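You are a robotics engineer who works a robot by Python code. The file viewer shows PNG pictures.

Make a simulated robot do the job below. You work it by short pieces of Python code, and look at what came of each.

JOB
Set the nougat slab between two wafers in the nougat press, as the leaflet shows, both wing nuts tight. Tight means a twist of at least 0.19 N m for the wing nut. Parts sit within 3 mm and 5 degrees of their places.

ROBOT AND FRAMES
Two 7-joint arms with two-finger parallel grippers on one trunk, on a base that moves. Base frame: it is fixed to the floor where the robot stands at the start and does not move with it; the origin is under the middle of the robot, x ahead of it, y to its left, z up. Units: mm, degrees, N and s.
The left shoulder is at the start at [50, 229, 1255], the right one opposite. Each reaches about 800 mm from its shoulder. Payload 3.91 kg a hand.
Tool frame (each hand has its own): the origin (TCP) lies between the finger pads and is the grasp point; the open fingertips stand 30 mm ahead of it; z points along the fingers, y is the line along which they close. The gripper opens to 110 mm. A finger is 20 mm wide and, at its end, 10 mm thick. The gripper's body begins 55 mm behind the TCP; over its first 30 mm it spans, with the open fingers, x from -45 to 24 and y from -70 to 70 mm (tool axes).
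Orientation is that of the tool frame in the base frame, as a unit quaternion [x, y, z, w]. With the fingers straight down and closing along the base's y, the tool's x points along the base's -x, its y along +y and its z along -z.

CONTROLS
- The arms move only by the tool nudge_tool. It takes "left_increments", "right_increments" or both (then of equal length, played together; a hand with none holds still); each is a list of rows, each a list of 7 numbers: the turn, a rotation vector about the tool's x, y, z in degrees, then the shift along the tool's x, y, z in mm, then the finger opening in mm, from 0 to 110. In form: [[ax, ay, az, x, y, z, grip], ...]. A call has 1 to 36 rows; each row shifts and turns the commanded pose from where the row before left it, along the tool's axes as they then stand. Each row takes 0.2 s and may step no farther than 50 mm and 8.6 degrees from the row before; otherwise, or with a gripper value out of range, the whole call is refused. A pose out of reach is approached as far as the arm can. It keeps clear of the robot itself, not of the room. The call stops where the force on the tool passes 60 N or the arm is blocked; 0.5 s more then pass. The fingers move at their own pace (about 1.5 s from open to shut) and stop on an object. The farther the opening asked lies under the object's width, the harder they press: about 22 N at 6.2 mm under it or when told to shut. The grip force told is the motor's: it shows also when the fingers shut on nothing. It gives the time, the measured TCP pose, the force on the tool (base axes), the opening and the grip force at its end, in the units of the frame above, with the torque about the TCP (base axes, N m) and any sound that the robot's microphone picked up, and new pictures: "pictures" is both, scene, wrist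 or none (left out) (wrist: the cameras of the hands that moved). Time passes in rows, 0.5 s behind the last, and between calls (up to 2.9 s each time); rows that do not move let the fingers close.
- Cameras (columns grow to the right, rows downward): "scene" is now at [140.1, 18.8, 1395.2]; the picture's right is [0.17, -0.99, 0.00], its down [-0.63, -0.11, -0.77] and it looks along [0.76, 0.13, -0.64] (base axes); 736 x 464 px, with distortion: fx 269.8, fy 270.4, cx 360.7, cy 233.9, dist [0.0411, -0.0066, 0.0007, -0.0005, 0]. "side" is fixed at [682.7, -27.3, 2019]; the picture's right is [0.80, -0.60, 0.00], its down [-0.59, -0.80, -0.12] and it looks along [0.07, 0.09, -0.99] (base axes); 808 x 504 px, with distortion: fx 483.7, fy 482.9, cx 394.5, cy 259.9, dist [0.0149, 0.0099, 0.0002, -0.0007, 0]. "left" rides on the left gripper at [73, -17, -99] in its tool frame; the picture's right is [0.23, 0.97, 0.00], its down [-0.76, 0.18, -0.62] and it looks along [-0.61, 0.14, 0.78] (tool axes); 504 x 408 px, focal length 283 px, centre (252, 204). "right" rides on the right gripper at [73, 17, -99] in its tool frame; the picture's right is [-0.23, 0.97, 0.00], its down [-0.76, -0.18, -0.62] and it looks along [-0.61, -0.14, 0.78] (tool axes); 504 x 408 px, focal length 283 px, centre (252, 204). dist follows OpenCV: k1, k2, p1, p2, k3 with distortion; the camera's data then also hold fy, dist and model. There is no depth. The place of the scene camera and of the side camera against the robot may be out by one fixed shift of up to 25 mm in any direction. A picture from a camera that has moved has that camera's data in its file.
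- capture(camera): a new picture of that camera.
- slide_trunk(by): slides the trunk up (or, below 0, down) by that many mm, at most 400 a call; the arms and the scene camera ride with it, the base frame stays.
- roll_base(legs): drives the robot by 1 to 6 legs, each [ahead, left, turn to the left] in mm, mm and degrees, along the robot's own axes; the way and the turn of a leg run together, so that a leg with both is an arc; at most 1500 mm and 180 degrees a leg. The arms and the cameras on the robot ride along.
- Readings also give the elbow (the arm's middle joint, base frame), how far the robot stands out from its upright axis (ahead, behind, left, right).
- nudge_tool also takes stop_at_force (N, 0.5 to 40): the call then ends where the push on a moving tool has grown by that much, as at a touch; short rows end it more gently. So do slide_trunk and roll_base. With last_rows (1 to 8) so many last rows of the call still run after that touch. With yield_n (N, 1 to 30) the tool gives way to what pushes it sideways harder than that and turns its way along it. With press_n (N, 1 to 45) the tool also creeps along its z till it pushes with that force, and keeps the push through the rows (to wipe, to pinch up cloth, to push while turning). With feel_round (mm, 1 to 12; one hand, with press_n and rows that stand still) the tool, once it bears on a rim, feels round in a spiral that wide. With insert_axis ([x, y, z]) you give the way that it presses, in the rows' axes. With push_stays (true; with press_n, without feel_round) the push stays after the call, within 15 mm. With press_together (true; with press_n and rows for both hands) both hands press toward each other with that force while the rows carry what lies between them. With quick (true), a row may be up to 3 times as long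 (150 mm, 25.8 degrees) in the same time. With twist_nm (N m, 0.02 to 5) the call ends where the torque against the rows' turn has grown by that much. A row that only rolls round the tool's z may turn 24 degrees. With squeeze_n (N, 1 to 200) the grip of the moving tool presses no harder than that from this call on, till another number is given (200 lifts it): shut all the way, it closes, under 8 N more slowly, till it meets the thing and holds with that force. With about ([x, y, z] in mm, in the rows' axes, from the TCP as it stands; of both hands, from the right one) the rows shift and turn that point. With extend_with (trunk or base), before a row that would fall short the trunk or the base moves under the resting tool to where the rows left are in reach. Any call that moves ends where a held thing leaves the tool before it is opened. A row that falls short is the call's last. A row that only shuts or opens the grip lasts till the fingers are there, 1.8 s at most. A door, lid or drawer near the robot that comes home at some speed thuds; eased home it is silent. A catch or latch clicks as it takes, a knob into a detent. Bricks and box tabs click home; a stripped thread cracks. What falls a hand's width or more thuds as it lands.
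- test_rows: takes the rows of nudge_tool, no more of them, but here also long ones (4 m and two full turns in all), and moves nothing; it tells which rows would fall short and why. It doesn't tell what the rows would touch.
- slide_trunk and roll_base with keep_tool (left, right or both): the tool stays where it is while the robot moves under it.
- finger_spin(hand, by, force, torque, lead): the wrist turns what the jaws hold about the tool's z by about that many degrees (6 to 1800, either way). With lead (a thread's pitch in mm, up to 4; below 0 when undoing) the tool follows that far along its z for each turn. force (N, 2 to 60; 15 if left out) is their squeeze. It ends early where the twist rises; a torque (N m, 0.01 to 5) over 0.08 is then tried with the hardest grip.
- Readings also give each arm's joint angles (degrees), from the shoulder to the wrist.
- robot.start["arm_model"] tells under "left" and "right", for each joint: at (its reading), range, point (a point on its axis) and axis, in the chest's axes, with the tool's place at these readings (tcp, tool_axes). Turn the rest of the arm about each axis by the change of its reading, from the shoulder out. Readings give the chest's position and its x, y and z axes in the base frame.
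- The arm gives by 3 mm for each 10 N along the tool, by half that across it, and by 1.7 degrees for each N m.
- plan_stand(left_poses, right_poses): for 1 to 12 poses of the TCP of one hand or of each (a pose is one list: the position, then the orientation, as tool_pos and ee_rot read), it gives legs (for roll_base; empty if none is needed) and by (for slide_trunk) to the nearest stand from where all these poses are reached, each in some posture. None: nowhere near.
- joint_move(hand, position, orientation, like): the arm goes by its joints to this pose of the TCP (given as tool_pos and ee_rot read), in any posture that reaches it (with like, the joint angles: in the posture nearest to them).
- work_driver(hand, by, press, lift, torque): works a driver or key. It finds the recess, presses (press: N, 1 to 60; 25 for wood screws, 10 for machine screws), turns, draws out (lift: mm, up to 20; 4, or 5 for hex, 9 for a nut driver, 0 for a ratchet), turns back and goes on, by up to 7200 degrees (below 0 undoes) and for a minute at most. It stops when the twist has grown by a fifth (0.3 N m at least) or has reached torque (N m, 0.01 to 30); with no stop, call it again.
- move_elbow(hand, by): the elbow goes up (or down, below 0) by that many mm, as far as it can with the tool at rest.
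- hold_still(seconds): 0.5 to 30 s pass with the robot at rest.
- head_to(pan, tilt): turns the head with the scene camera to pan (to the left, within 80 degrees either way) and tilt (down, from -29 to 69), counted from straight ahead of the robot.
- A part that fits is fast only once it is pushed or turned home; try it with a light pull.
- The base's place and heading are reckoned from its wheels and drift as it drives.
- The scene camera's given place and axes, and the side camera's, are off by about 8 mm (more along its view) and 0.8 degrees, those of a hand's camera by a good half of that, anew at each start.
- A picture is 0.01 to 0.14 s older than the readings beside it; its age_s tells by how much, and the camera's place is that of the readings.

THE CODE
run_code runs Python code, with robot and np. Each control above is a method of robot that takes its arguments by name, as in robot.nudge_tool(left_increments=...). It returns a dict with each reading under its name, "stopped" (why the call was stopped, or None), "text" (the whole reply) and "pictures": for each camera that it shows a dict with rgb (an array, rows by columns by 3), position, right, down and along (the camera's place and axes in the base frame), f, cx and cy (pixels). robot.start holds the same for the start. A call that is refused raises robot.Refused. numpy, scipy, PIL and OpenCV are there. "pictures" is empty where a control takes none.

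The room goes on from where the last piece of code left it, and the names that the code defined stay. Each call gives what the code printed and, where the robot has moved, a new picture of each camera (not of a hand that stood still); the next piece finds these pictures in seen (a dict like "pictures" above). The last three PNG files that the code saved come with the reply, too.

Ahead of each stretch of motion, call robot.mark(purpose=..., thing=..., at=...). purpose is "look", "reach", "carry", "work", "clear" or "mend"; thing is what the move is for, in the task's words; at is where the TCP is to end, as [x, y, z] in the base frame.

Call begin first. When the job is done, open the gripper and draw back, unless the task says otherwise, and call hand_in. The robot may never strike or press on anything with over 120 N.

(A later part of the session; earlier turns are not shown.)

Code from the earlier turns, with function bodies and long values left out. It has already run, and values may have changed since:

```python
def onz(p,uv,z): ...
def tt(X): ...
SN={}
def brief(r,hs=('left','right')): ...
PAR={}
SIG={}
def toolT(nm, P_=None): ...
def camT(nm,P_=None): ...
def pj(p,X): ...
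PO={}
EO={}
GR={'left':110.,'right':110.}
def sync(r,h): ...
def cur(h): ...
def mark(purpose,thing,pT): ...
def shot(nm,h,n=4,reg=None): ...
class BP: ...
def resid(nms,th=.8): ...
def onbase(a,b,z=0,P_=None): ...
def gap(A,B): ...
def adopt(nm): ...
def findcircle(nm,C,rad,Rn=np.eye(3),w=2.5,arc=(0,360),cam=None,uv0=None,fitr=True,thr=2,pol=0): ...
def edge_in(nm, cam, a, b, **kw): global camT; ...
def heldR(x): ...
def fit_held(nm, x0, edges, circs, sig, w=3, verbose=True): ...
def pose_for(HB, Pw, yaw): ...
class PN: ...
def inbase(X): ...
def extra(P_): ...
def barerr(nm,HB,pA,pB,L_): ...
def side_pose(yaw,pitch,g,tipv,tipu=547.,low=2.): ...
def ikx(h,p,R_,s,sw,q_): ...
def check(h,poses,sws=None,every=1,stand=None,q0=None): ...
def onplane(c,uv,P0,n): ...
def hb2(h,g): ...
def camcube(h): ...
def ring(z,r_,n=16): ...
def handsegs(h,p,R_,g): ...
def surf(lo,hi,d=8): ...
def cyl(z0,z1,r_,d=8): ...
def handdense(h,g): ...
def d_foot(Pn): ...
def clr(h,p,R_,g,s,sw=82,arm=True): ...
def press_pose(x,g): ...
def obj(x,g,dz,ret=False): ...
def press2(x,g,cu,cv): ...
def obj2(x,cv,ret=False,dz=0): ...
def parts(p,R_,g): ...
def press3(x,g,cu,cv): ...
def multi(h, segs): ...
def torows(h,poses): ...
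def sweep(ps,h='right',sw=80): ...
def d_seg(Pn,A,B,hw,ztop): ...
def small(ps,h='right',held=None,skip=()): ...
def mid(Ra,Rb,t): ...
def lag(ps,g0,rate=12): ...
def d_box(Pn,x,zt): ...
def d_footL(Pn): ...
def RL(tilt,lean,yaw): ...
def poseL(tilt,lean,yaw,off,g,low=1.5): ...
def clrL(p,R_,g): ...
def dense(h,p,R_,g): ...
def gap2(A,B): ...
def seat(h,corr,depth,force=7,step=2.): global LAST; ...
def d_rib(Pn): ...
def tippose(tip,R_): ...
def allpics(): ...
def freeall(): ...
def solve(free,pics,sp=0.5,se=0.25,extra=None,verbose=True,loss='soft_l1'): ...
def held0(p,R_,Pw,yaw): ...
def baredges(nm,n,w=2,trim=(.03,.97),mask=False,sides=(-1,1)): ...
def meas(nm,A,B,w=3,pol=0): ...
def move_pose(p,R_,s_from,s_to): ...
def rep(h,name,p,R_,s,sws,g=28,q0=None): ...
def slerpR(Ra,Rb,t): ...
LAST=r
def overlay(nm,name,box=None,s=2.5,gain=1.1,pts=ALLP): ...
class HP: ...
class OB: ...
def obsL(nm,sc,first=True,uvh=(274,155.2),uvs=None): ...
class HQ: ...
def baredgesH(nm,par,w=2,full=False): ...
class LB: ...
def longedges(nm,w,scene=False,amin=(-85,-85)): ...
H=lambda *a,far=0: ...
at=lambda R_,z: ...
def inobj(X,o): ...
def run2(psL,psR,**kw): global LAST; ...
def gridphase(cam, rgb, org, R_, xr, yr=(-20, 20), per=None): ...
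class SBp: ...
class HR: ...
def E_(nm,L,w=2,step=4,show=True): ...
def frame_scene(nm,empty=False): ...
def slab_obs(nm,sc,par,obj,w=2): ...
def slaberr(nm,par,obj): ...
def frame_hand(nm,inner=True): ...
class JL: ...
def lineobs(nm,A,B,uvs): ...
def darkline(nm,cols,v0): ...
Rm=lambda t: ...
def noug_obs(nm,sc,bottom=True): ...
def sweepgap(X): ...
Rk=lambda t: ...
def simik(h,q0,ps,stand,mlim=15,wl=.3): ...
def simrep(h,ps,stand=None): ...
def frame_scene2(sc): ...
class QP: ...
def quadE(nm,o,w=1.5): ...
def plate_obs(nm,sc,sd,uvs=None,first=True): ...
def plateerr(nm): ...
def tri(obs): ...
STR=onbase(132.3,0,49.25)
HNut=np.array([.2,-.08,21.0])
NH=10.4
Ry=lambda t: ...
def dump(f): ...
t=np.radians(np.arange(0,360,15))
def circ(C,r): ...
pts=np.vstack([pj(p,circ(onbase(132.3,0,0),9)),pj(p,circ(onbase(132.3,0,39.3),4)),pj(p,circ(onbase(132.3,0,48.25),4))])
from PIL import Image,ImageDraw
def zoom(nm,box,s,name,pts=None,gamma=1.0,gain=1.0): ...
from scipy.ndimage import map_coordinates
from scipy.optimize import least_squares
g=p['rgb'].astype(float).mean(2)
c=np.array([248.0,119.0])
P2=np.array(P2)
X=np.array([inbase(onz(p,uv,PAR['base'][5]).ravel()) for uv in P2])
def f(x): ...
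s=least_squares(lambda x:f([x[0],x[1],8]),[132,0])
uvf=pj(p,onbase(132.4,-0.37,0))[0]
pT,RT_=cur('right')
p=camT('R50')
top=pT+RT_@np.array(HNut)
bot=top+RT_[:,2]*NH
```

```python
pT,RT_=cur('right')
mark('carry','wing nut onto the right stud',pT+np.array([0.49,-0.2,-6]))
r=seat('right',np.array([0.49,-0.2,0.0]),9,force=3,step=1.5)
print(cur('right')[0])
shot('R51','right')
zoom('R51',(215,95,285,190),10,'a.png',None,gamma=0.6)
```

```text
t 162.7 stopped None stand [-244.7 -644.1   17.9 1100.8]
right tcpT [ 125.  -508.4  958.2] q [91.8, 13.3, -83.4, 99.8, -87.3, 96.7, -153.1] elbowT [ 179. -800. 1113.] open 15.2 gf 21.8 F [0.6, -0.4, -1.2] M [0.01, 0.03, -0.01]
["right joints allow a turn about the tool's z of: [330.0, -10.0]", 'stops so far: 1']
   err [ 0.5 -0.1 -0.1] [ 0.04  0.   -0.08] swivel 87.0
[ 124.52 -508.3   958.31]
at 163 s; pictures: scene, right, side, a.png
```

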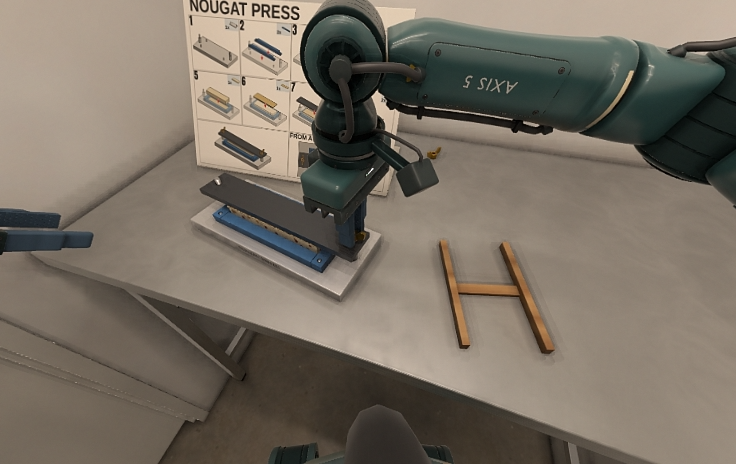

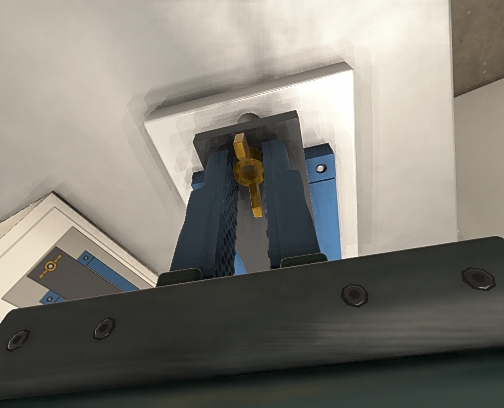

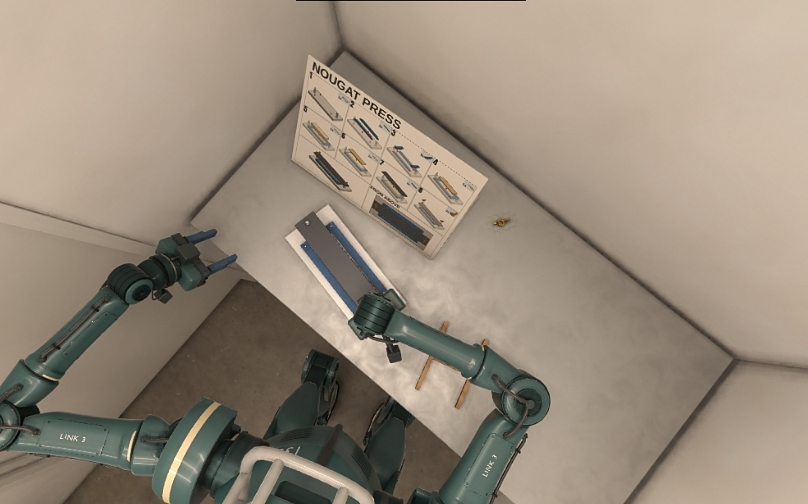

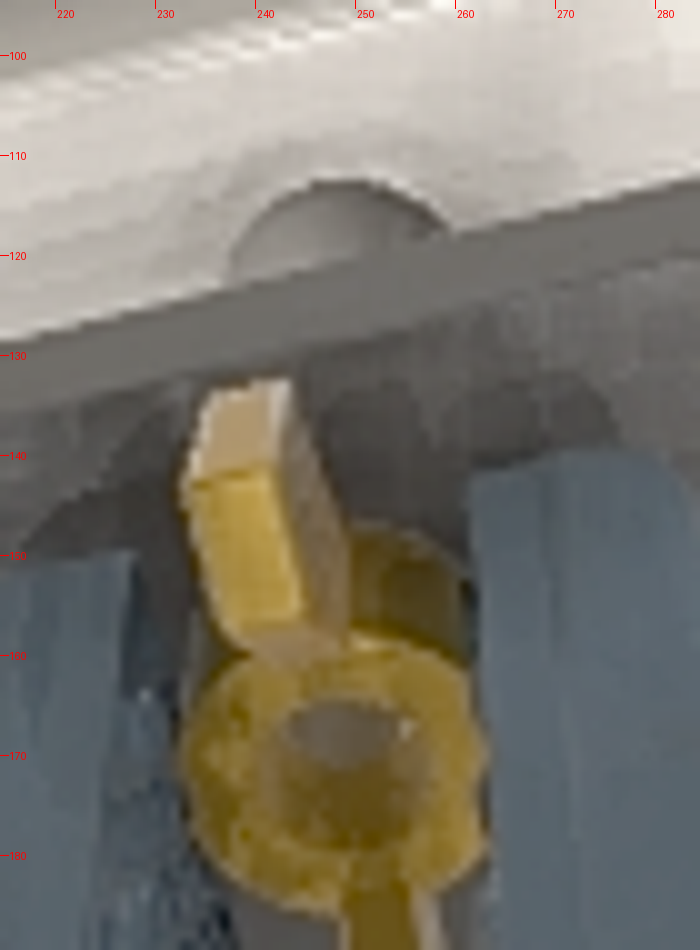

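```python
pT,RT_=cur('right')
mark('carry','wing nut onto the right stud',pT+np.array([0,0,-3]))
r=seat('right',np.array([-0.2,0.05,0.0]),7,force=3,step=1.0)
print(cur('right')[0], tt(r['right_tool_pos']))
shot('R52','right')
zoom('R52',(215,95,285,190),10,'a.png',None,gamma=0.6)
```

```text
t 163.9 stopped stopped in row 4 (right hand): the force on the tool changed by as much as was asked; the commanded pose now lies on the row's line, as far along as the tool got stand [-244.9 -644.2   17.9 1100.7]
right tcpT [ 125.  -508.4  958.2] q [91.8, 13.3, -83.4, 99.7, -87.3, 96.8, -153.2] elbowT [ 179. -800. 1113.] open 15.2 gf 21.7 F [0.1, -0.5, 0.2] M [0.05, -0.01, -0.02]
["right joints allow a turn about the tool's z of: [360.0, -10.0]", 'stops so far: 1', "stopped in row 4 (right hand): the force on the tool changed by as much as was asked; the commanded pose now lies on the row's line, as far along as the tool got"]
   err [ 0.7 -0.1  6.9] [ 0.04  0.   -0.08] swivel 87.0
[ 124.99 -508.39  958.2 ] [ 124.99 -508.39  958.2 ]
at 164 s; pictures: scene, side, a.png
```

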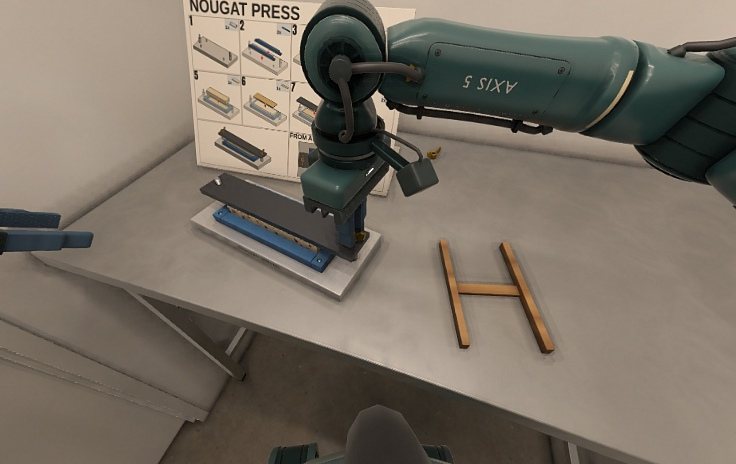

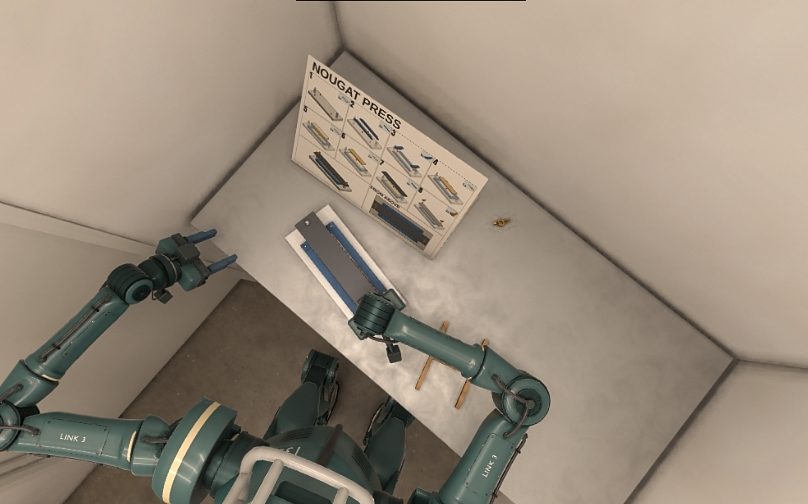

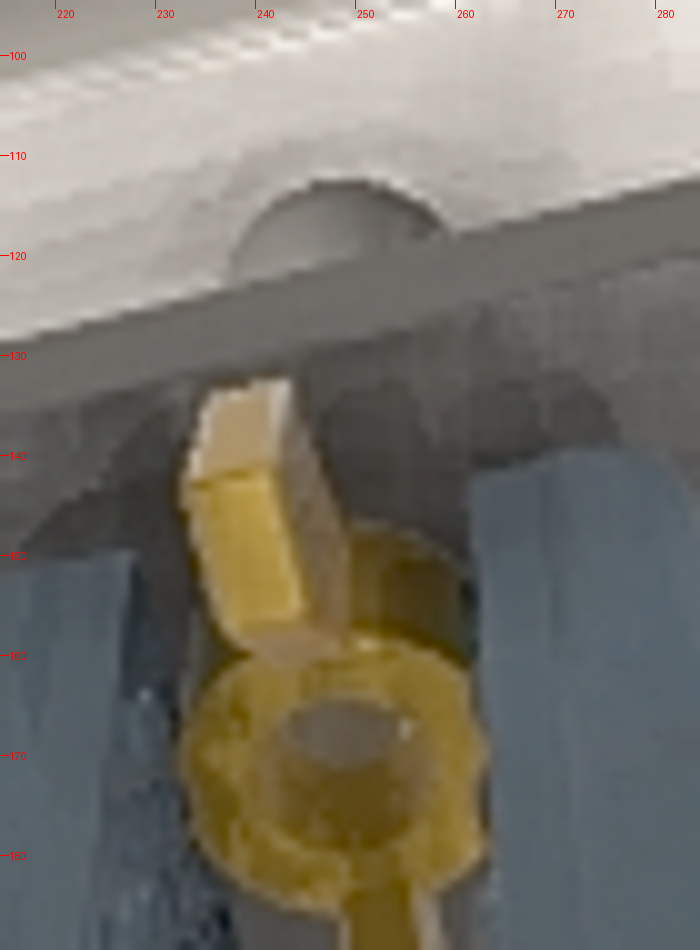

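```python
rows=[[0,0,a,0,0,0,0] for a in [8,16]+[23.5]*11+[15,8]]
print(sum(r_[2] for r_ in rows))
t_=robot.test_rows(right_increments=rows); print(t_['text'][:400])
pT,RT_=cur('right')
mark('work','screw the wing nut onto the right stud',pT+np.array([0,0,-1.1]))
r=robot.nudge_tool(right_increments=rows,press_n=4,twist_nm=0.12)
LAST=r; sync(r,'right'); brief(r,('right',)); print(r['text'])
print(tt(r['right_tool_pos']))
shot('R53','right')
zoom('R53',(215,95,285,190),10,'a.png',None,gamma=0.6)
```

```text
305.5
every row is in reach
t 167.7 stopped None stand [-245.  -644.3   17.9 1100.7]
right tcpT [ 123.6 -508.5  957.1] q [96.5, 13.8, -88.8, 99.8, -83.2, 91.5, 151.5] elbowT [ 177. -803. 1137.] open 15.2 gf 22.0 F [0.1, 0.7, 3.4] M [-0.07, 0.04, 0.05]
["right joints allow a turn about the tool's z of: [20.0, -320.0]", 'stops so far: 1']
time: 167.7
left_tool_pos: [426.6, 339.8, 951.9]
left_ee_rot: [-0.035, 0.926, 0.013, 0.375]
left_wrist_force: [-0.4, 0.1, -0.6]
left_torque: [0.04, -0.02, 0.0]
left_opening: 63.8
left_finger_force: 0.0
left_joint angles: [59.9, 108.6, -69.4, 123.2, 108.0, -35.6, -20.6]
left_elbow: [20.3, 229.7, 1145.8]
right_tool_pos: [639.9, 12.9, 957.1]
right_ee_rot: [0.959, -0.284, -0.001, 0.0]
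right_wrist_force: [0.1, 0.7, 3.4]
right_torque: [-0.07, 0.04, 0.05]
right_opening: 15.2
right_finger_force: 22.0
right_joint angles: [96.5, 13.8, -88.8, 99.8, -83.2, 91.5, 151.5]
right_elbow: [765.4, -258.7, 1137.4]
right joints allow a turn about the tool's z of: [20.0, -320.0]
trunk travel left (down, up): [-322.0, 181.0]
robot x, y, heading: [316.8, -208.3, 32.2]
stands out: [454.0, 295.0, 587.0, 332.0]
chest position: [316.9, -210.7, 1100.7]
chest axes: [[0.8445, 0.5356, 0.0001], [-0.5356, 0.8445, 0.0], [-0.0001, -0.0001, 1.0]]
head pan, tilt: [0.0, 48.1]
stops so far: 1
[ 123.63 -508.45  957.1 ]
at 168 s; pictures: scene, right, side, a.png
```

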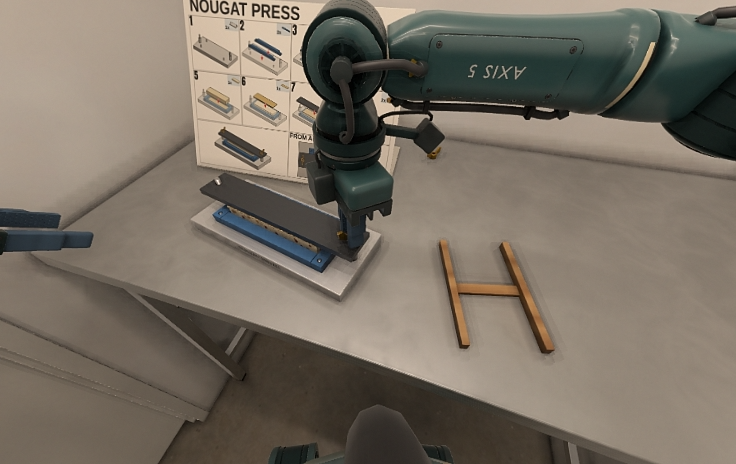

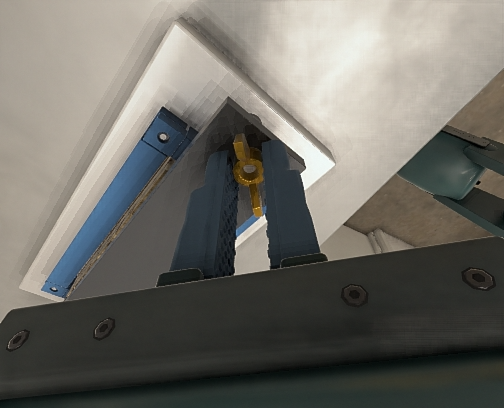

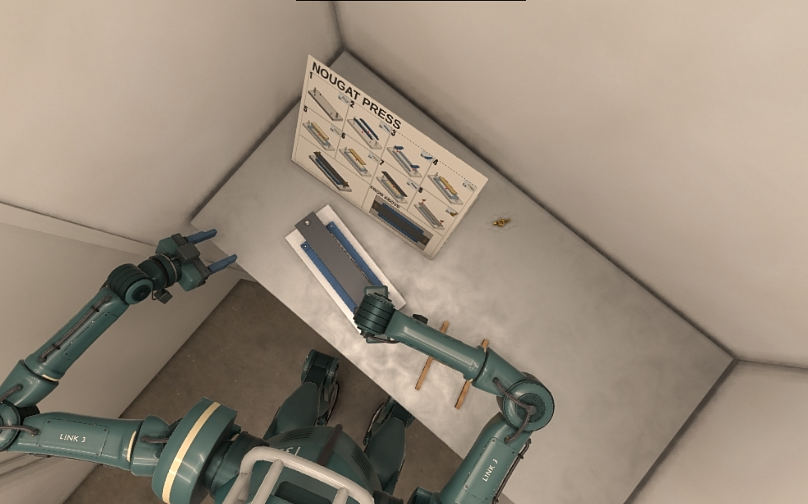

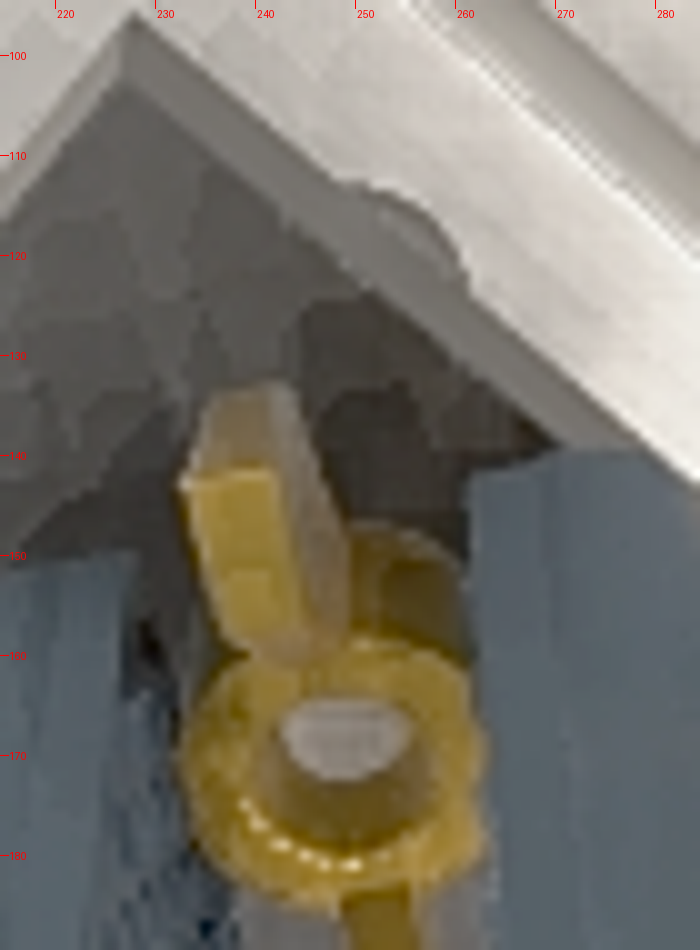

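```python
def camtool(nm):
    # camera in tool frame
    p=camT(nm); pT,Rt=toolT(nm); return p,pT,Rt
def stud_depth(nm,show='a.png',top=None):
    p,pT,Rt=camtool(nm)
    top=pT+Rt@np.array(HNut) if top is None else top
    out=[]
    for d in (3,4,5,6):
        out.append(pj(p,circ(top+Rt[:,2]*d,3.0)))
        print(d,np.round(out[-1][:,1].max(),2))
    out.append(pj(p,circ(top,4.3)))
    zoom(nm,(228,150,270,192),18,show,np.vstack([out[1],out[2],out[-1]]),gamma=0.7)
stud_depth('R53')
g=camT('R53')['rgb'].astype(float)
print(np.round(g[160:182,247:251,2].mean(1)))
g=camT('R52')['rgb'].astype(float)
print(np.round(g[160:182,247:251,2].mean(1)))
# fit the hand's place in R53 on the two far pins
p=camT('R53')
for a,b in [(99.12,38.37),(-99.12,38.37)]:
    print(pj(p,onbase(a,b,15.1)), findcircle('R53',onbase(a,b,15.1),2.0))
print(toolT('R53')[0])
```

```text
Traceback (most recent call last):
  File "code176", line 13, in <module>
    stud_depth('R53')
    ~~~~~~~~~~^^^^^^^
  File "code176", line 5, in stud_depth
    p,pT,Rt=camtool(nm)
            ~~~~~~~^^^^
  File "code176", line 3, in camtool
    p=camT(nm); pT,Rt=toolT(nm); return p,pT,Rt
  File "code24", line 31, in camT
    tp,tR=toolT(nm,P_);c,Rc=camtool(p['cam'],P_);pos=tp+tR@c;Rw=Rc@tR.T
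                            ~~~~~~~^^^^^^^^^^^^^
TypeError: camtool() takes 1 positional argument but 2 were given
at 168 s; pictures: none, as the robot has not moved
```

```python
import linecache,re
hits=[]
for k in sorted([k for k in linecache.cache if re.match(r'code\d+$',k)],key=lambda s:int(s[4:])):
    src=''.join(linecache.getlines(k))
    if 'def camtool' in src: hits.append(k)
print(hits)
def getdef(name,key):
    L_s=linecache.getlines(key); out=[];on=False
    for l in L_s:
        if l.startswith('def '+name+'('): on=True; out=[l]; continue
        if on:
            if l.strip() and not l[0].isspace(): on=False
            else: out.append(l)
    return ''.join(out)
def lastdef(name,before=176):
    res=None
    for k in sorted([k for k in linecache.cache if re.match(r'code\d+$',k)],key=lambda s:int(s[4:])):
        if int(k[4:])>=before: continue
        d=getdef(name,k)
        if d: res=(k,d)
    return res
for n in ['camtool','circ','zoom','dump','f','adopt','toolT','camT','seat','run','sync','tt','bb','setreg','check','sweep','small','simrep','ikx','clear_all','d_leaf','move_pose','multi','path','torows','leg_to','shot','mark']:
    res=lastdef(n,before=167 if n in('circ','zoom','dump','f') else 176); print('##',n,res[0] if res else None); print(res[1] if res else '')
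```

```text
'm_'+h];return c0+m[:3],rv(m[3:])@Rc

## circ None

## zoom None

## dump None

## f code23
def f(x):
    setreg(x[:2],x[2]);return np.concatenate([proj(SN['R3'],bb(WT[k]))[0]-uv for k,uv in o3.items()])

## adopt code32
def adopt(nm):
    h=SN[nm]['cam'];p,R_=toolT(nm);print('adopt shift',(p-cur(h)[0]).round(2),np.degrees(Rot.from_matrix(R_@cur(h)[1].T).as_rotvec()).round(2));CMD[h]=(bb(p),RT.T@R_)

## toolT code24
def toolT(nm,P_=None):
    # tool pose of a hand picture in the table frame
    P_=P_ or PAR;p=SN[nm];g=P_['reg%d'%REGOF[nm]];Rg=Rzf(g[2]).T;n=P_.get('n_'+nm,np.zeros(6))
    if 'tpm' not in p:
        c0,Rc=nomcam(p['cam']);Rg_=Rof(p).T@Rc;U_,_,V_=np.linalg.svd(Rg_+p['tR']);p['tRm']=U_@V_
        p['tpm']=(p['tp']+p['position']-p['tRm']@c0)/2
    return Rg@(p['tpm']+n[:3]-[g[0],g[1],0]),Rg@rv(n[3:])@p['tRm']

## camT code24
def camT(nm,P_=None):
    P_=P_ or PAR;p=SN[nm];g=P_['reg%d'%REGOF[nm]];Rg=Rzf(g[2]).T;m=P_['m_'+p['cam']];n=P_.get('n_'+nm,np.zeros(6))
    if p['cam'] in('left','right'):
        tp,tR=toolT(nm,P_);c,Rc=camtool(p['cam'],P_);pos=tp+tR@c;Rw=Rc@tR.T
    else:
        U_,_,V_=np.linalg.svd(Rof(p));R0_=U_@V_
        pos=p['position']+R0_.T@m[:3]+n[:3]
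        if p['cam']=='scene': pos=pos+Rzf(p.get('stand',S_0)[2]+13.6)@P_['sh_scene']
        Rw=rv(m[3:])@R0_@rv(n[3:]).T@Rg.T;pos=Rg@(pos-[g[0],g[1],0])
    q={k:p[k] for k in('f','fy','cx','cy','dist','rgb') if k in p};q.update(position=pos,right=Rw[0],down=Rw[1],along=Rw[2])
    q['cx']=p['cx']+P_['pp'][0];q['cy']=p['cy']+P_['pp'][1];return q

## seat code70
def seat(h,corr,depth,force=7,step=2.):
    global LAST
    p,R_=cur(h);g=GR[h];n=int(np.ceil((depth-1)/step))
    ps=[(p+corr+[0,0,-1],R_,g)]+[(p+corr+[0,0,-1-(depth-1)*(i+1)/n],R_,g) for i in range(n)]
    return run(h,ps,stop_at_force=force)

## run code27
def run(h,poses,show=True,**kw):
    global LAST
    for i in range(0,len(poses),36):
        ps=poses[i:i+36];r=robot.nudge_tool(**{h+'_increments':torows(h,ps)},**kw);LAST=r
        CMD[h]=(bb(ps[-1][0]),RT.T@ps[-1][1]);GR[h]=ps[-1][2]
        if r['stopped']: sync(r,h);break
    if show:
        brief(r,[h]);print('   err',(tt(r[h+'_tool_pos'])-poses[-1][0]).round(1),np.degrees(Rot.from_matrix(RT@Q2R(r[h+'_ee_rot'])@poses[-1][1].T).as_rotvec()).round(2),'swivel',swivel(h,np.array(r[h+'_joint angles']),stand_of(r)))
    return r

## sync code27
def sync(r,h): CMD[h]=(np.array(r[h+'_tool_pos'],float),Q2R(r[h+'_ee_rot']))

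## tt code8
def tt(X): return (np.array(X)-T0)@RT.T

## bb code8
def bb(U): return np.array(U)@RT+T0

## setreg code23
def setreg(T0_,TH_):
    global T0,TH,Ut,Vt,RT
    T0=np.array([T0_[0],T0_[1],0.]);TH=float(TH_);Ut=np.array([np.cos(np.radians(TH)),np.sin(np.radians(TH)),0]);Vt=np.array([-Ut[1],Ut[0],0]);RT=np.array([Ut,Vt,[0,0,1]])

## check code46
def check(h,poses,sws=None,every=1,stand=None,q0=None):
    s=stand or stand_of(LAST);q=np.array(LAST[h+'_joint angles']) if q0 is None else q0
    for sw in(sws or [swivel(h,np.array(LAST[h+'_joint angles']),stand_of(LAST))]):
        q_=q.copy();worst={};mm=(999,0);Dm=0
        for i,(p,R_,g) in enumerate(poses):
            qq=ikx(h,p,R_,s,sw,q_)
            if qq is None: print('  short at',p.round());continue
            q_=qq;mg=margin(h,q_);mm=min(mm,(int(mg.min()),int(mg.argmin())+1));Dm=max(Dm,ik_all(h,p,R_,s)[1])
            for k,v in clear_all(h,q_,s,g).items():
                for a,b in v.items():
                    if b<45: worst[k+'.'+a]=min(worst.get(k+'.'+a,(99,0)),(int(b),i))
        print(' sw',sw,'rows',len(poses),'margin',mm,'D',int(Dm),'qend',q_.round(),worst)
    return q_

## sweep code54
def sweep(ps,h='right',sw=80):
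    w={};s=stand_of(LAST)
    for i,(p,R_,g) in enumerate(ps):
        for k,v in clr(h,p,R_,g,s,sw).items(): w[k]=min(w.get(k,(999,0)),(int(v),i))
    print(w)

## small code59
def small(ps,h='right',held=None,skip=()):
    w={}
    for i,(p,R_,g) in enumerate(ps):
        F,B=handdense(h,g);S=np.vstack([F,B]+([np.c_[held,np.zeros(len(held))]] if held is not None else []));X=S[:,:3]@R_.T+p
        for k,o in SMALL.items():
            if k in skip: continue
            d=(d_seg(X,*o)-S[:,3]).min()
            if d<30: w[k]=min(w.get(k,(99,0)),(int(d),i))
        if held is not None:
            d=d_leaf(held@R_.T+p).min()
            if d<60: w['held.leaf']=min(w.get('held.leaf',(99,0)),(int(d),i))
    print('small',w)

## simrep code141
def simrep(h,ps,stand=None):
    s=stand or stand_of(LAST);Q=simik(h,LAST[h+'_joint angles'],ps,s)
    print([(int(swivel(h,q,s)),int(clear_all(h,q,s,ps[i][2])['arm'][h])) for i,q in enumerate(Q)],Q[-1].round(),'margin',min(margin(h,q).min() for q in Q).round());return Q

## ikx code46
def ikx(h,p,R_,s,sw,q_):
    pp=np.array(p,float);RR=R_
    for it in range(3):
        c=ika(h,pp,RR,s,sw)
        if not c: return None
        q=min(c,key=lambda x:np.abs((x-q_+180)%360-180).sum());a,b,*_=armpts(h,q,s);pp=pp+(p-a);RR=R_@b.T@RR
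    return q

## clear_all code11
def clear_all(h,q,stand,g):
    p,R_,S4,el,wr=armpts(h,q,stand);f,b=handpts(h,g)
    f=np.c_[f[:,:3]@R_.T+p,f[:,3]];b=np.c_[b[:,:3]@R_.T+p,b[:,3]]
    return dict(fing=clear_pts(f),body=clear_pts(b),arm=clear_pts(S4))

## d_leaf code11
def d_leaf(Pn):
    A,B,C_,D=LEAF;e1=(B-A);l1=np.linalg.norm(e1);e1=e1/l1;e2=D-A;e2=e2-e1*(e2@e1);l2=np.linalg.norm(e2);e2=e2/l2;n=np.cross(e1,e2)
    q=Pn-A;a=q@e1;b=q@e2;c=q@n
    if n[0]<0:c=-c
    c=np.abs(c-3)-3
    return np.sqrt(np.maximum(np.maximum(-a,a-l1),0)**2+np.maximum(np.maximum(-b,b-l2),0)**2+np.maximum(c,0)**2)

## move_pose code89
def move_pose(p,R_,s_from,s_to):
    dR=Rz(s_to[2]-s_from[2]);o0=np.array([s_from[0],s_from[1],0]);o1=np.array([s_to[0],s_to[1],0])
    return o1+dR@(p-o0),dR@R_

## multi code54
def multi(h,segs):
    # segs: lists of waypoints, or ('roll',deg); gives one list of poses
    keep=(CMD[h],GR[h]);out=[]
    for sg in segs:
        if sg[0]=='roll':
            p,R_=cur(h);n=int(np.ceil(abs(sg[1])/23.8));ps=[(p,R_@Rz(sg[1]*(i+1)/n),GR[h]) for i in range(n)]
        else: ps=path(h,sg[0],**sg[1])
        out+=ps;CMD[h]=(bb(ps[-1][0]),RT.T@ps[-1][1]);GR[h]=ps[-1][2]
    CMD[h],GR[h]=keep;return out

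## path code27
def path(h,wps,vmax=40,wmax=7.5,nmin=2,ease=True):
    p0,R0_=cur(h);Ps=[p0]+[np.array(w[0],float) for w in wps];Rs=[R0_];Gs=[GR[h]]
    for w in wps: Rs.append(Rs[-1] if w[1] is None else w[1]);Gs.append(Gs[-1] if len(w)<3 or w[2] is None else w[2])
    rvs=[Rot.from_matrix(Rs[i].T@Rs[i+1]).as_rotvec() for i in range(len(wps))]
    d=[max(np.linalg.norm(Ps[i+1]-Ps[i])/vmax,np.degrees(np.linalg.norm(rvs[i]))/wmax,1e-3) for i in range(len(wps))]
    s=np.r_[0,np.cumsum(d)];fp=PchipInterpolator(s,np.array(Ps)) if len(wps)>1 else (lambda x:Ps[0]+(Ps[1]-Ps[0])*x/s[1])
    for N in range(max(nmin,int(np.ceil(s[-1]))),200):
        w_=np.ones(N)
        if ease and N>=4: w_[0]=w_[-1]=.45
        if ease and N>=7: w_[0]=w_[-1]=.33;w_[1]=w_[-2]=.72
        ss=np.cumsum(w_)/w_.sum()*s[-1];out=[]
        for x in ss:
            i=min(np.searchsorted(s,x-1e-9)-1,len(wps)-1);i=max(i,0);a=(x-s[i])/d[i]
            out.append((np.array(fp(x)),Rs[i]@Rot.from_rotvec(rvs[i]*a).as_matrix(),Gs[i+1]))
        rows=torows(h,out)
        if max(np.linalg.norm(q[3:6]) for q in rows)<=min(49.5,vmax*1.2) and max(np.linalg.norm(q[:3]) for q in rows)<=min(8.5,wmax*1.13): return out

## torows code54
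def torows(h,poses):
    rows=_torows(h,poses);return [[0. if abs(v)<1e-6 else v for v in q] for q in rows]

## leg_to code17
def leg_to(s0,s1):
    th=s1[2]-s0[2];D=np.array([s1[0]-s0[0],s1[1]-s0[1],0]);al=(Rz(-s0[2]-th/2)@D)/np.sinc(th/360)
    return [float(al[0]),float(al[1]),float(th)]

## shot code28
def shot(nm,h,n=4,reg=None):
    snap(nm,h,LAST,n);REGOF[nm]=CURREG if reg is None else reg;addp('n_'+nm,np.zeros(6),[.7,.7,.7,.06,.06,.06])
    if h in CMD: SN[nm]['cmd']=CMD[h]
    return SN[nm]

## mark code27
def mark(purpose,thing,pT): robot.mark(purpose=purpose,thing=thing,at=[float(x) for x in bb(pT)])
at 168 s; pictures: none, as the robot has not moved
```

```python
k_,d_=lastdef('camtool'); print(k_,d_); exec(d_,globals())
def stud_depth(nm,show='a.png',top=None):
    p=camT(nm); pT,Rt=toolT(nm)
    top=pT+Rt@np.array(HNut) if top is None else top
    out=[]
    for d in (3,4,5,6):
        out.append(pj(p,circ(top+Rt[:,2]*d,3.0)))
        print(d,np.round(out[-1][:,1].max(),2))
    out.append(pj(p,circ(top,4.3)))
    zoom(nm,(228,150,270,192),18,show,np.vstack([out[2],out[-1]]),gamma=0.7)
stud_depth('R53')
g=camT('R53')['rgb'].astype(float)
print(np.round(g[160:182,247:251,2].mean(1)))
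g=camT('R52')['rgb'].astype(float)
print(np.round(g[160:182,247:251,2].mean(1)))
p=camT('R53')
for a,b in [(99.12,38.37),(-99.12,38.37)]:
    print(pj(p,onbase(a,b,15.1)), findcircle('R53',onbase(a,b,15.1),2.0))
print(toolT('R53')[0],toolT('R52')[0],toolT('R51')[0],toolT('R50')[0])
```

```text
code24 def camtool(h,P_=None):
    P_=P_ or PAR;c0,Rc=nomcam(h);m=P_['m_'+h];return c0+m[:3],rv(m[3:])@Rc

3 174.24
4 173.14
5 172.05
6 170.97
[18. 16. 18. 20. 28. 68. 67. 79. 72. 68. 72. 72. 69. 14.  9.  6.  6.  5.  7.  0. 10. 71.]
[27. 10. 18. 16. 30. 24. 30. 32. 32. 31. 28. 21.  8.  5.  5.  6.  3.  4.  6.  2. 11. 14.]
[[160.73 135.68]] ((np.float64(162.68), np.float64(136.47)), np.float64(1.86), 0.09, 48)
[[ 52.23 288.32]] ((np.float64(53.56), np.float64(288.47)), np.float64(1.65), 0.01, 30)
[ 123.43 -508.21  956.8 ] [ 123.63 -508.54  957.79] [ 123.63 -508.53  957.74] [ 124.03 -508.1   967.31]
at 168 s; pictures: a.png
```

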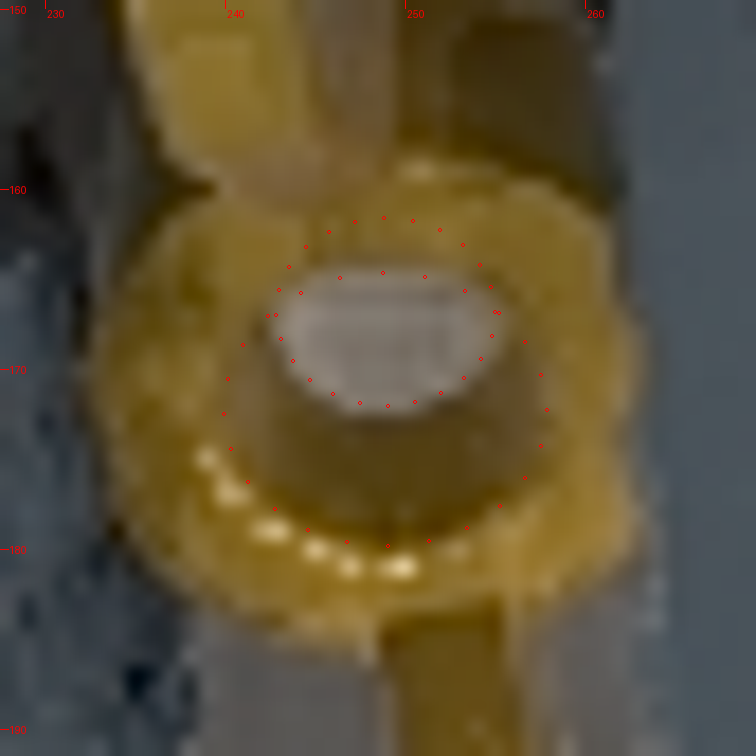

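```python
PITCH=1.25
def rollrows(deg,g,dz=0.0,amax=23.8):
    n=int(np.ceil((abs(deg))/amax+0.6)); w=np.ones(n); w[0]=w[-1]=0.7
    a=w/w.sum()*deg
    assert np.abs(a).max()<=23.95,a
    return [[0,0,float(x),0,0,float(dz*x/deg),g] for x in a]
def raw(rows,**kw):
    global LAST
    r=robot.nudge_tool(right_increments=rows,**kw); LAST=r; sync(r,'right'); GR['right']=rows[-1][6]
    q=r['right_joint angles']
    print('t',r['time'],'stop',r['stopped'],'| T',tt(r['right_tool_pos']).round(1),'j7',q[6],'open',r['right_opening'],'gf',r['right_finger_force'],'F',r['right_wrist_force'],'M',r['right_torque'],[l for l in r['text'].split('\n') if 'sound' in l or 'heard' in l or 'click' in l or 'crack' in l])
    return r
def regrip(back,g,dz=0.0,gopen=52,**kw):
    return raw([[0,0,0,0,0,0,gopen]]+rollrows(-back,gopen,dz)+[[0,0,0,0,0,0,g]],**kw)
pT,RT_=cur('right')
mark('work','screw the wing nut down the right stud',pT+np.array([0,0,-0.5]))
r=regrip(270,37,dz=-1.3)
shot('R54','right')
zoom('R54',(190,110,310,230),6,'a.png',None,gamma=0.7)
```

```text
t 172.2 stop None | T [ 123.6 -508.7  957.1] j7 -118.1 open 41.3 gf 12.9 F [0.1, -1.2, -0.3] M [0.01, -0.04, -0.02] []
at 172 s; pictures: scene, right, side, a.png
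```

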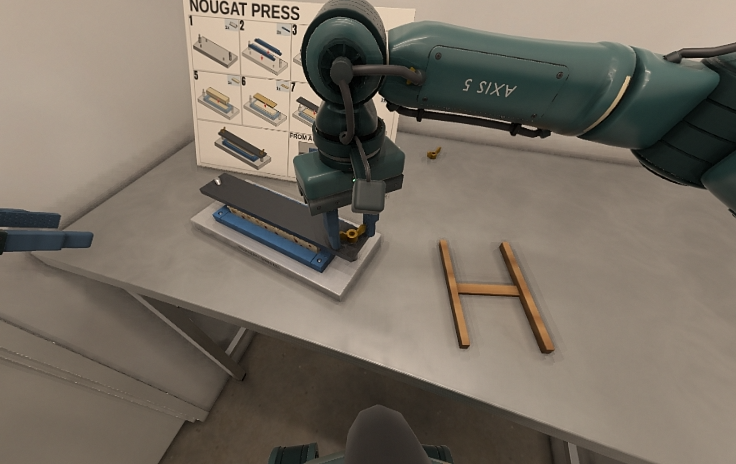

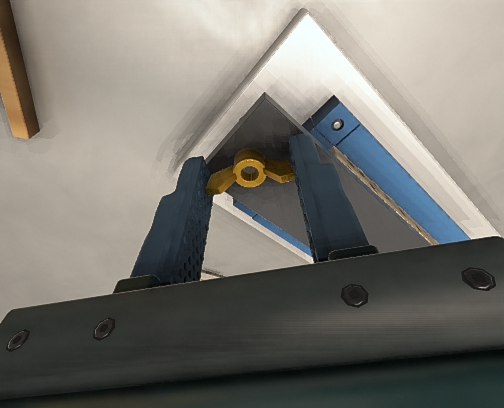

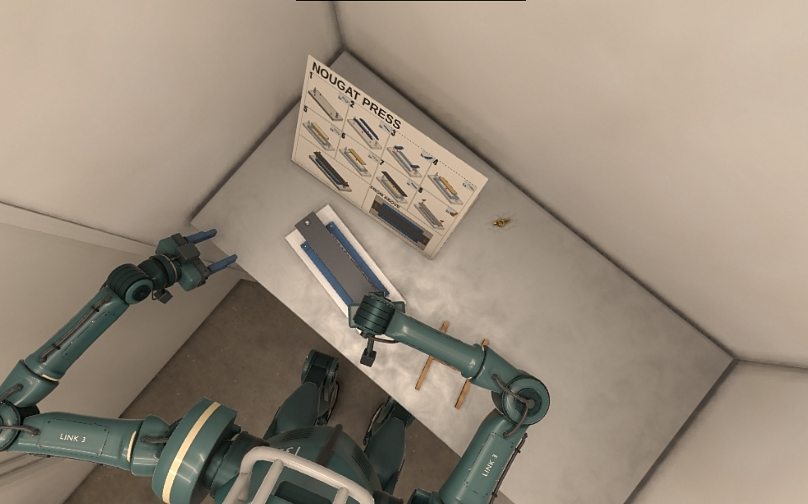

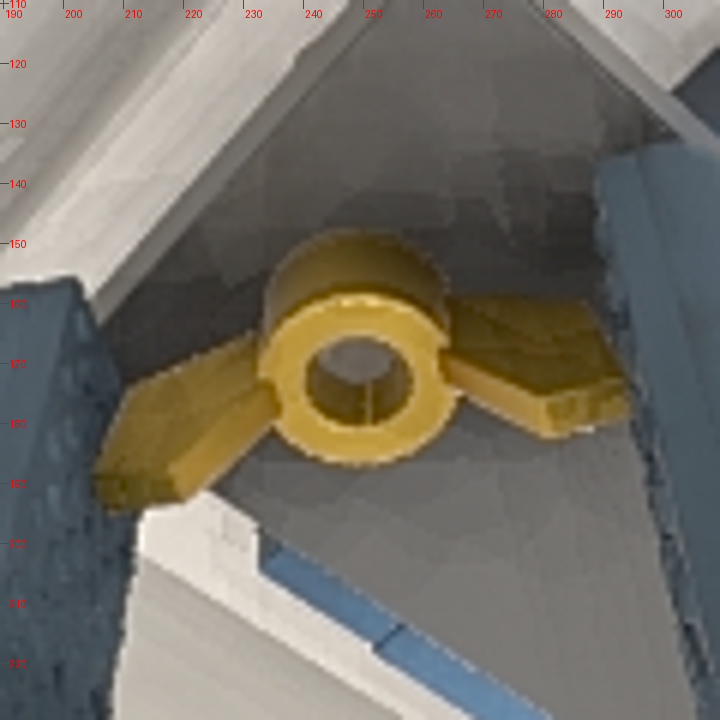

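```python
def cycle(fwd,gheld,back,gnew,twist=0.12,gopen=52,dz=0.0):
    rows=rollrows(fwd,gheld,PITCH*fwd/360)+[[0,0,0,0,0,0,gopen]]+rollrows(-back,gopen,dz)+[[0,0,0,0,0,0,gnew]]
    return raw(rows,twist_nm=twist)
r=cycle(270,37,270,0)
shot('R55','right')
zoom('R55',(190,110,310,230),6,'a.png',None,gamma=0.7)
g=camT('R55')['rgb'].astype(float)
print(np.round(g[160:184,247:251,2].mean(1)))
print(findcircle('R55',toolT('R55')[0]+toolT('R55')[1]@np.array(HNut),4.3))
```

```text
t 178.7 stop None | T [ 124.3 -509.9  956.4] j7 -118.1 open 15.1 gf 22.0 F [-0.3, 0.3, 0.7] M [0.03, 0.04, 0.04] []
[30. 20. 19. 19. 19. 33. 47. 54. 54. 55. 54. 53. 52. 52. 39. 10.  7.  6.  4.  3.  0. 37. 22. 11.]
((np.float64(249.11), np.float64(173.06)), np.float64(4.33), 0.11, 43)
at 179 s; pictures: scene, right, side, a.png
```

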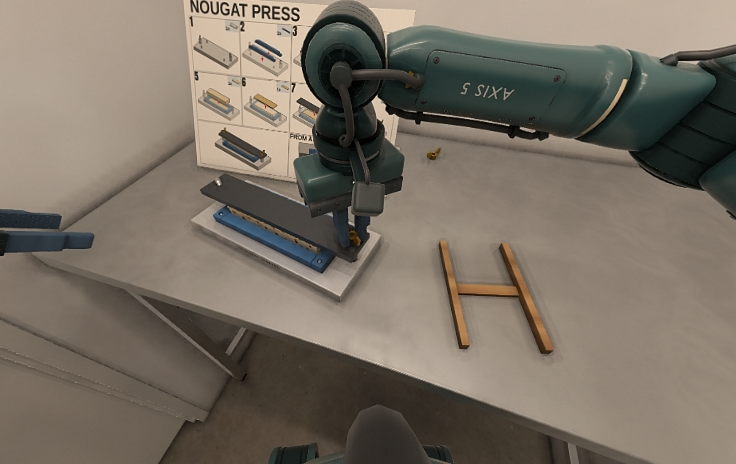

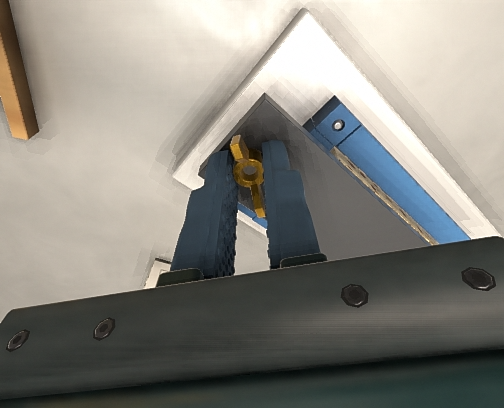

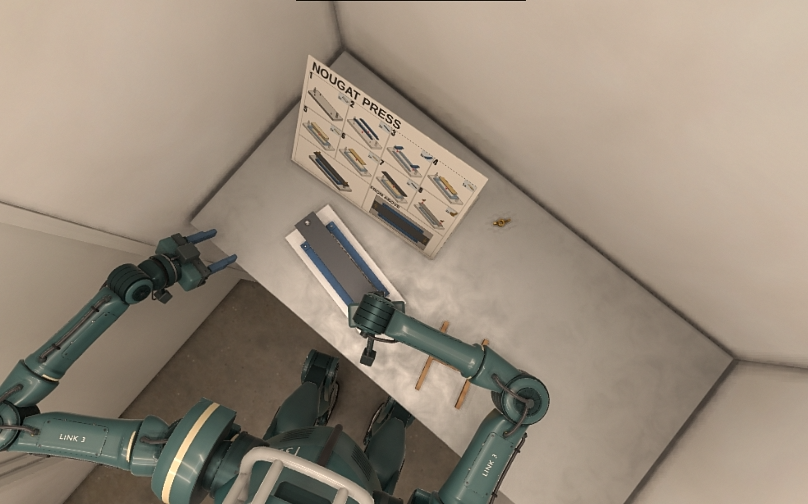

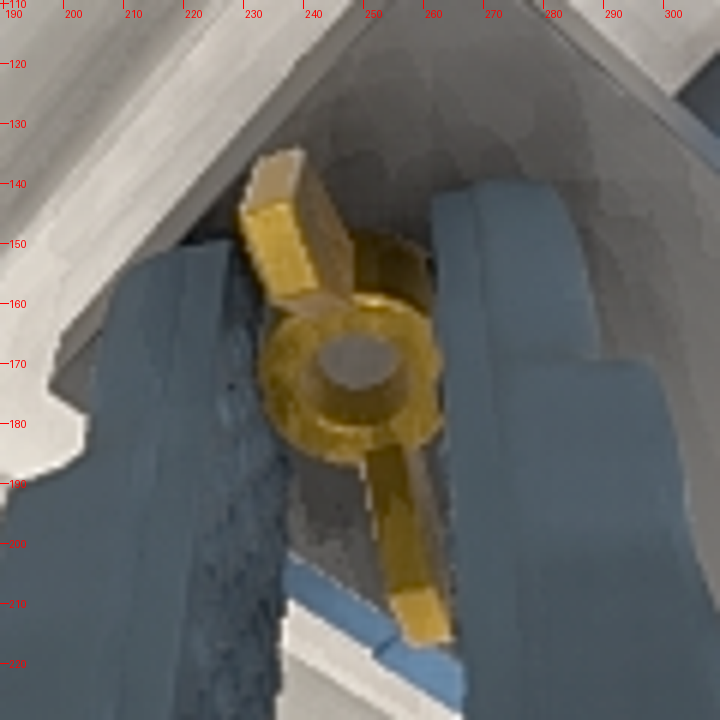

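```python
def rollrows(deg,g,dz=0.0,amax=23.8,tail=(0.7,)):
    tail=list(tail); k=len(tail)
    n=int(np.ceil(abs(deg)/amax+0.3+k-sum(tail))); w=np.ones(n); w[0]=0.7; w[-k:]=tail
    a=w/w.sum()*deg
    assert np.abs(a).max()<=23.95,a
    return [[0,0,float(x),0,0,float(dz*x/deg),g] for x in a]
def cycle(fwd,gheld,back,gnew,twist=0.12,gopen=52,dz=0.0):
    rows=rollrows(fwd,gheld,PITCH*fwd/360,tail=(0.6,0.1))+[[0,0,0,0,0,0,gopen]]+rollrows(-back,gopen,dz)+[[0,0,0,0,0,0,gnew]]
    return raw(rows,twist_nm=twist)
def bore(nm):
    g=camT(nm)['rgb'].astype(float); c=findcircle(nm,toolT(nm)[0]+toolT(nm)[1]@np.array(HNut),4.3)
    print(nm,c,np.round(g[168:184,247:251,2].mean(1)))
r=cycle(270,0,275,37)
shot('R56','right'); bore('R56')
if not r['stopped'] and 39.5<r['right_opening']<43:
    r=cycle(270,37,271,0)
    shot('R57','right'); bore('R57')
    zoom('R57',(190,110,310,230),6,'b.png',None,gamma=0.7)
zoom('R56',(190,110,310,230),6,'a.png',None,gamma=0.7)
```

```text
t 185.6 stop None | T [ 124.8 -508.4  955.9] j7 -123.0 open 41.1 gf 13.1 F [0.8, -0.2, 0.7] M [0.02, -0.04, -0.01] []
R56 ((np.float64(249.06), np.float64(173.34)), np.float64(4.38), 0.1, 45) [105.  92.  80.  76.  77.  78.  79.  85.  18.  10.   7.   6.   0.  25.  58.  33.]
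t 192.3 stop None | T [ 124.2 -507.3  954.4] j7 -124.2 open 15.1 gf 21.7 F [0.7, -0.6, -0.5] M [-0.01, 0.01, 0.01] []
R57 ((np.float64(249.14), np.float64(172.95)), np.float64(4.14), 0.18, 41) [63. 63. 62. 62. 62. 63. 64. 68. 23. 10.  6.  2.  8. 20. 11. 18.]
at 192 s; pictures: scene, right, side, b.png, a.png
```

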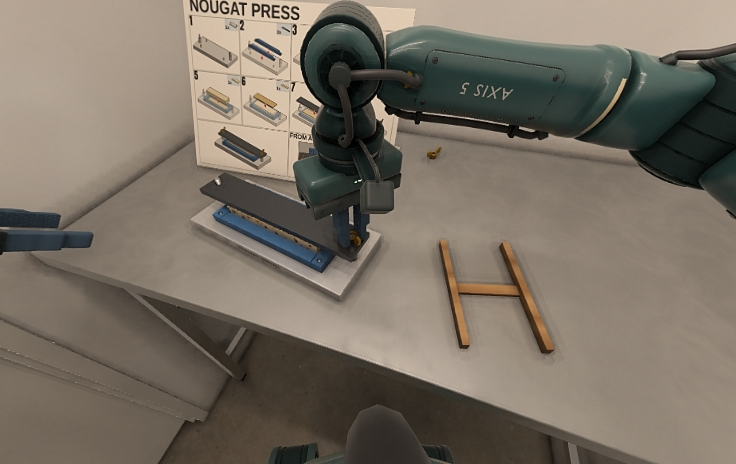

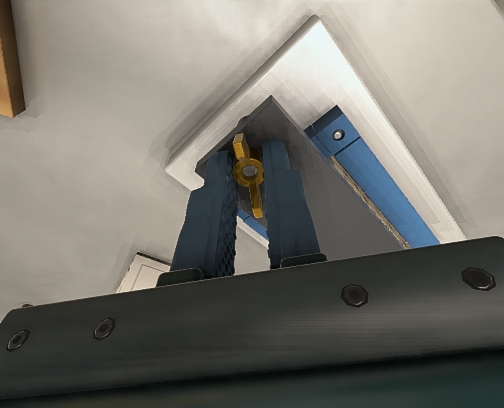

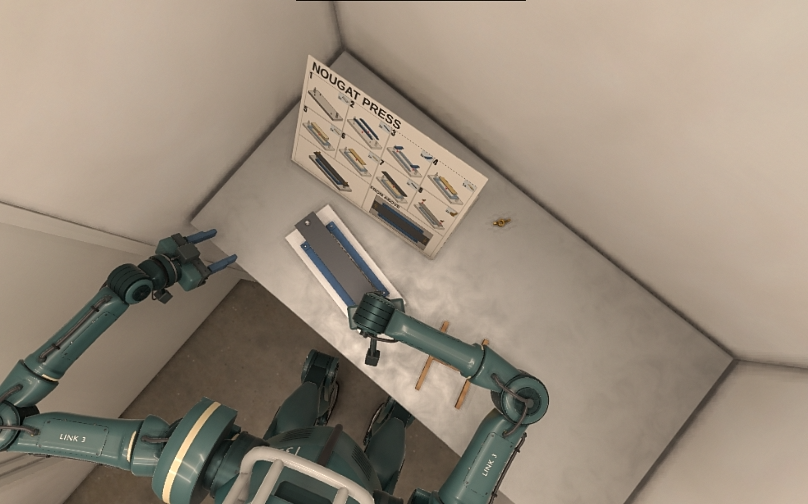

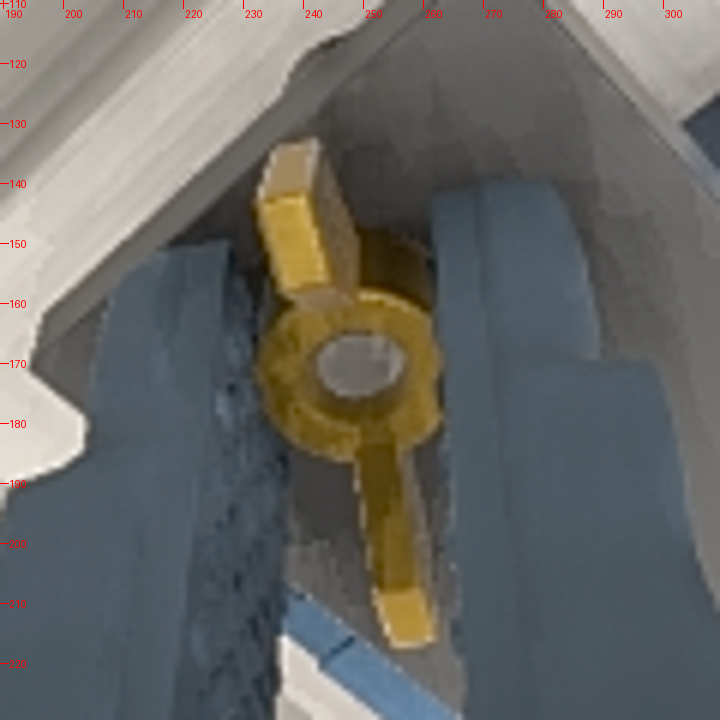

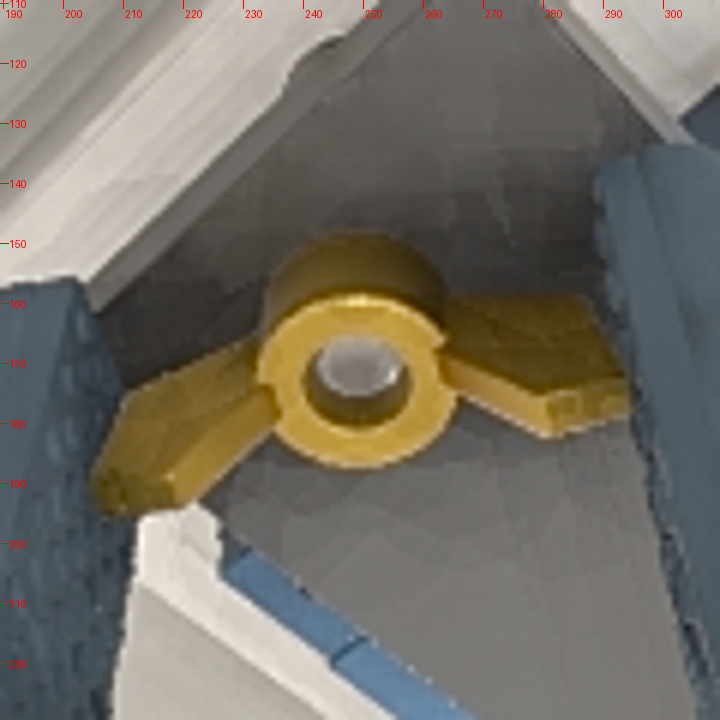

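```python
r=raw(rollrows(274,0,PITCH*274/360,amax=21,tail=(0.6,)),twist_nm=0.1,squeeze_n=12)
shot('R58','right'); bore('R58')
zoom('R58',(215,125,285,195),10,'a.png',None,gamma=0.7)
```

```text
t 195.6 stop None | T [ 125.  -508.3  953.3] j7 149.7 open 15.3 gf 11.3 F [0.4, 0.7, 1.0] M [0.06, -0.01, 0.03] []
R58 ((np.float64(248.95), np.float64(171.96)), np.float64(3.03), 0.1, 48) [ 81.  80.  88.  91.  87.  96.  98.  99. 106.  66.  12.   0.   0.  56.  20.  23.]
at 196 s; pictures: scene, right, side, a.png
```

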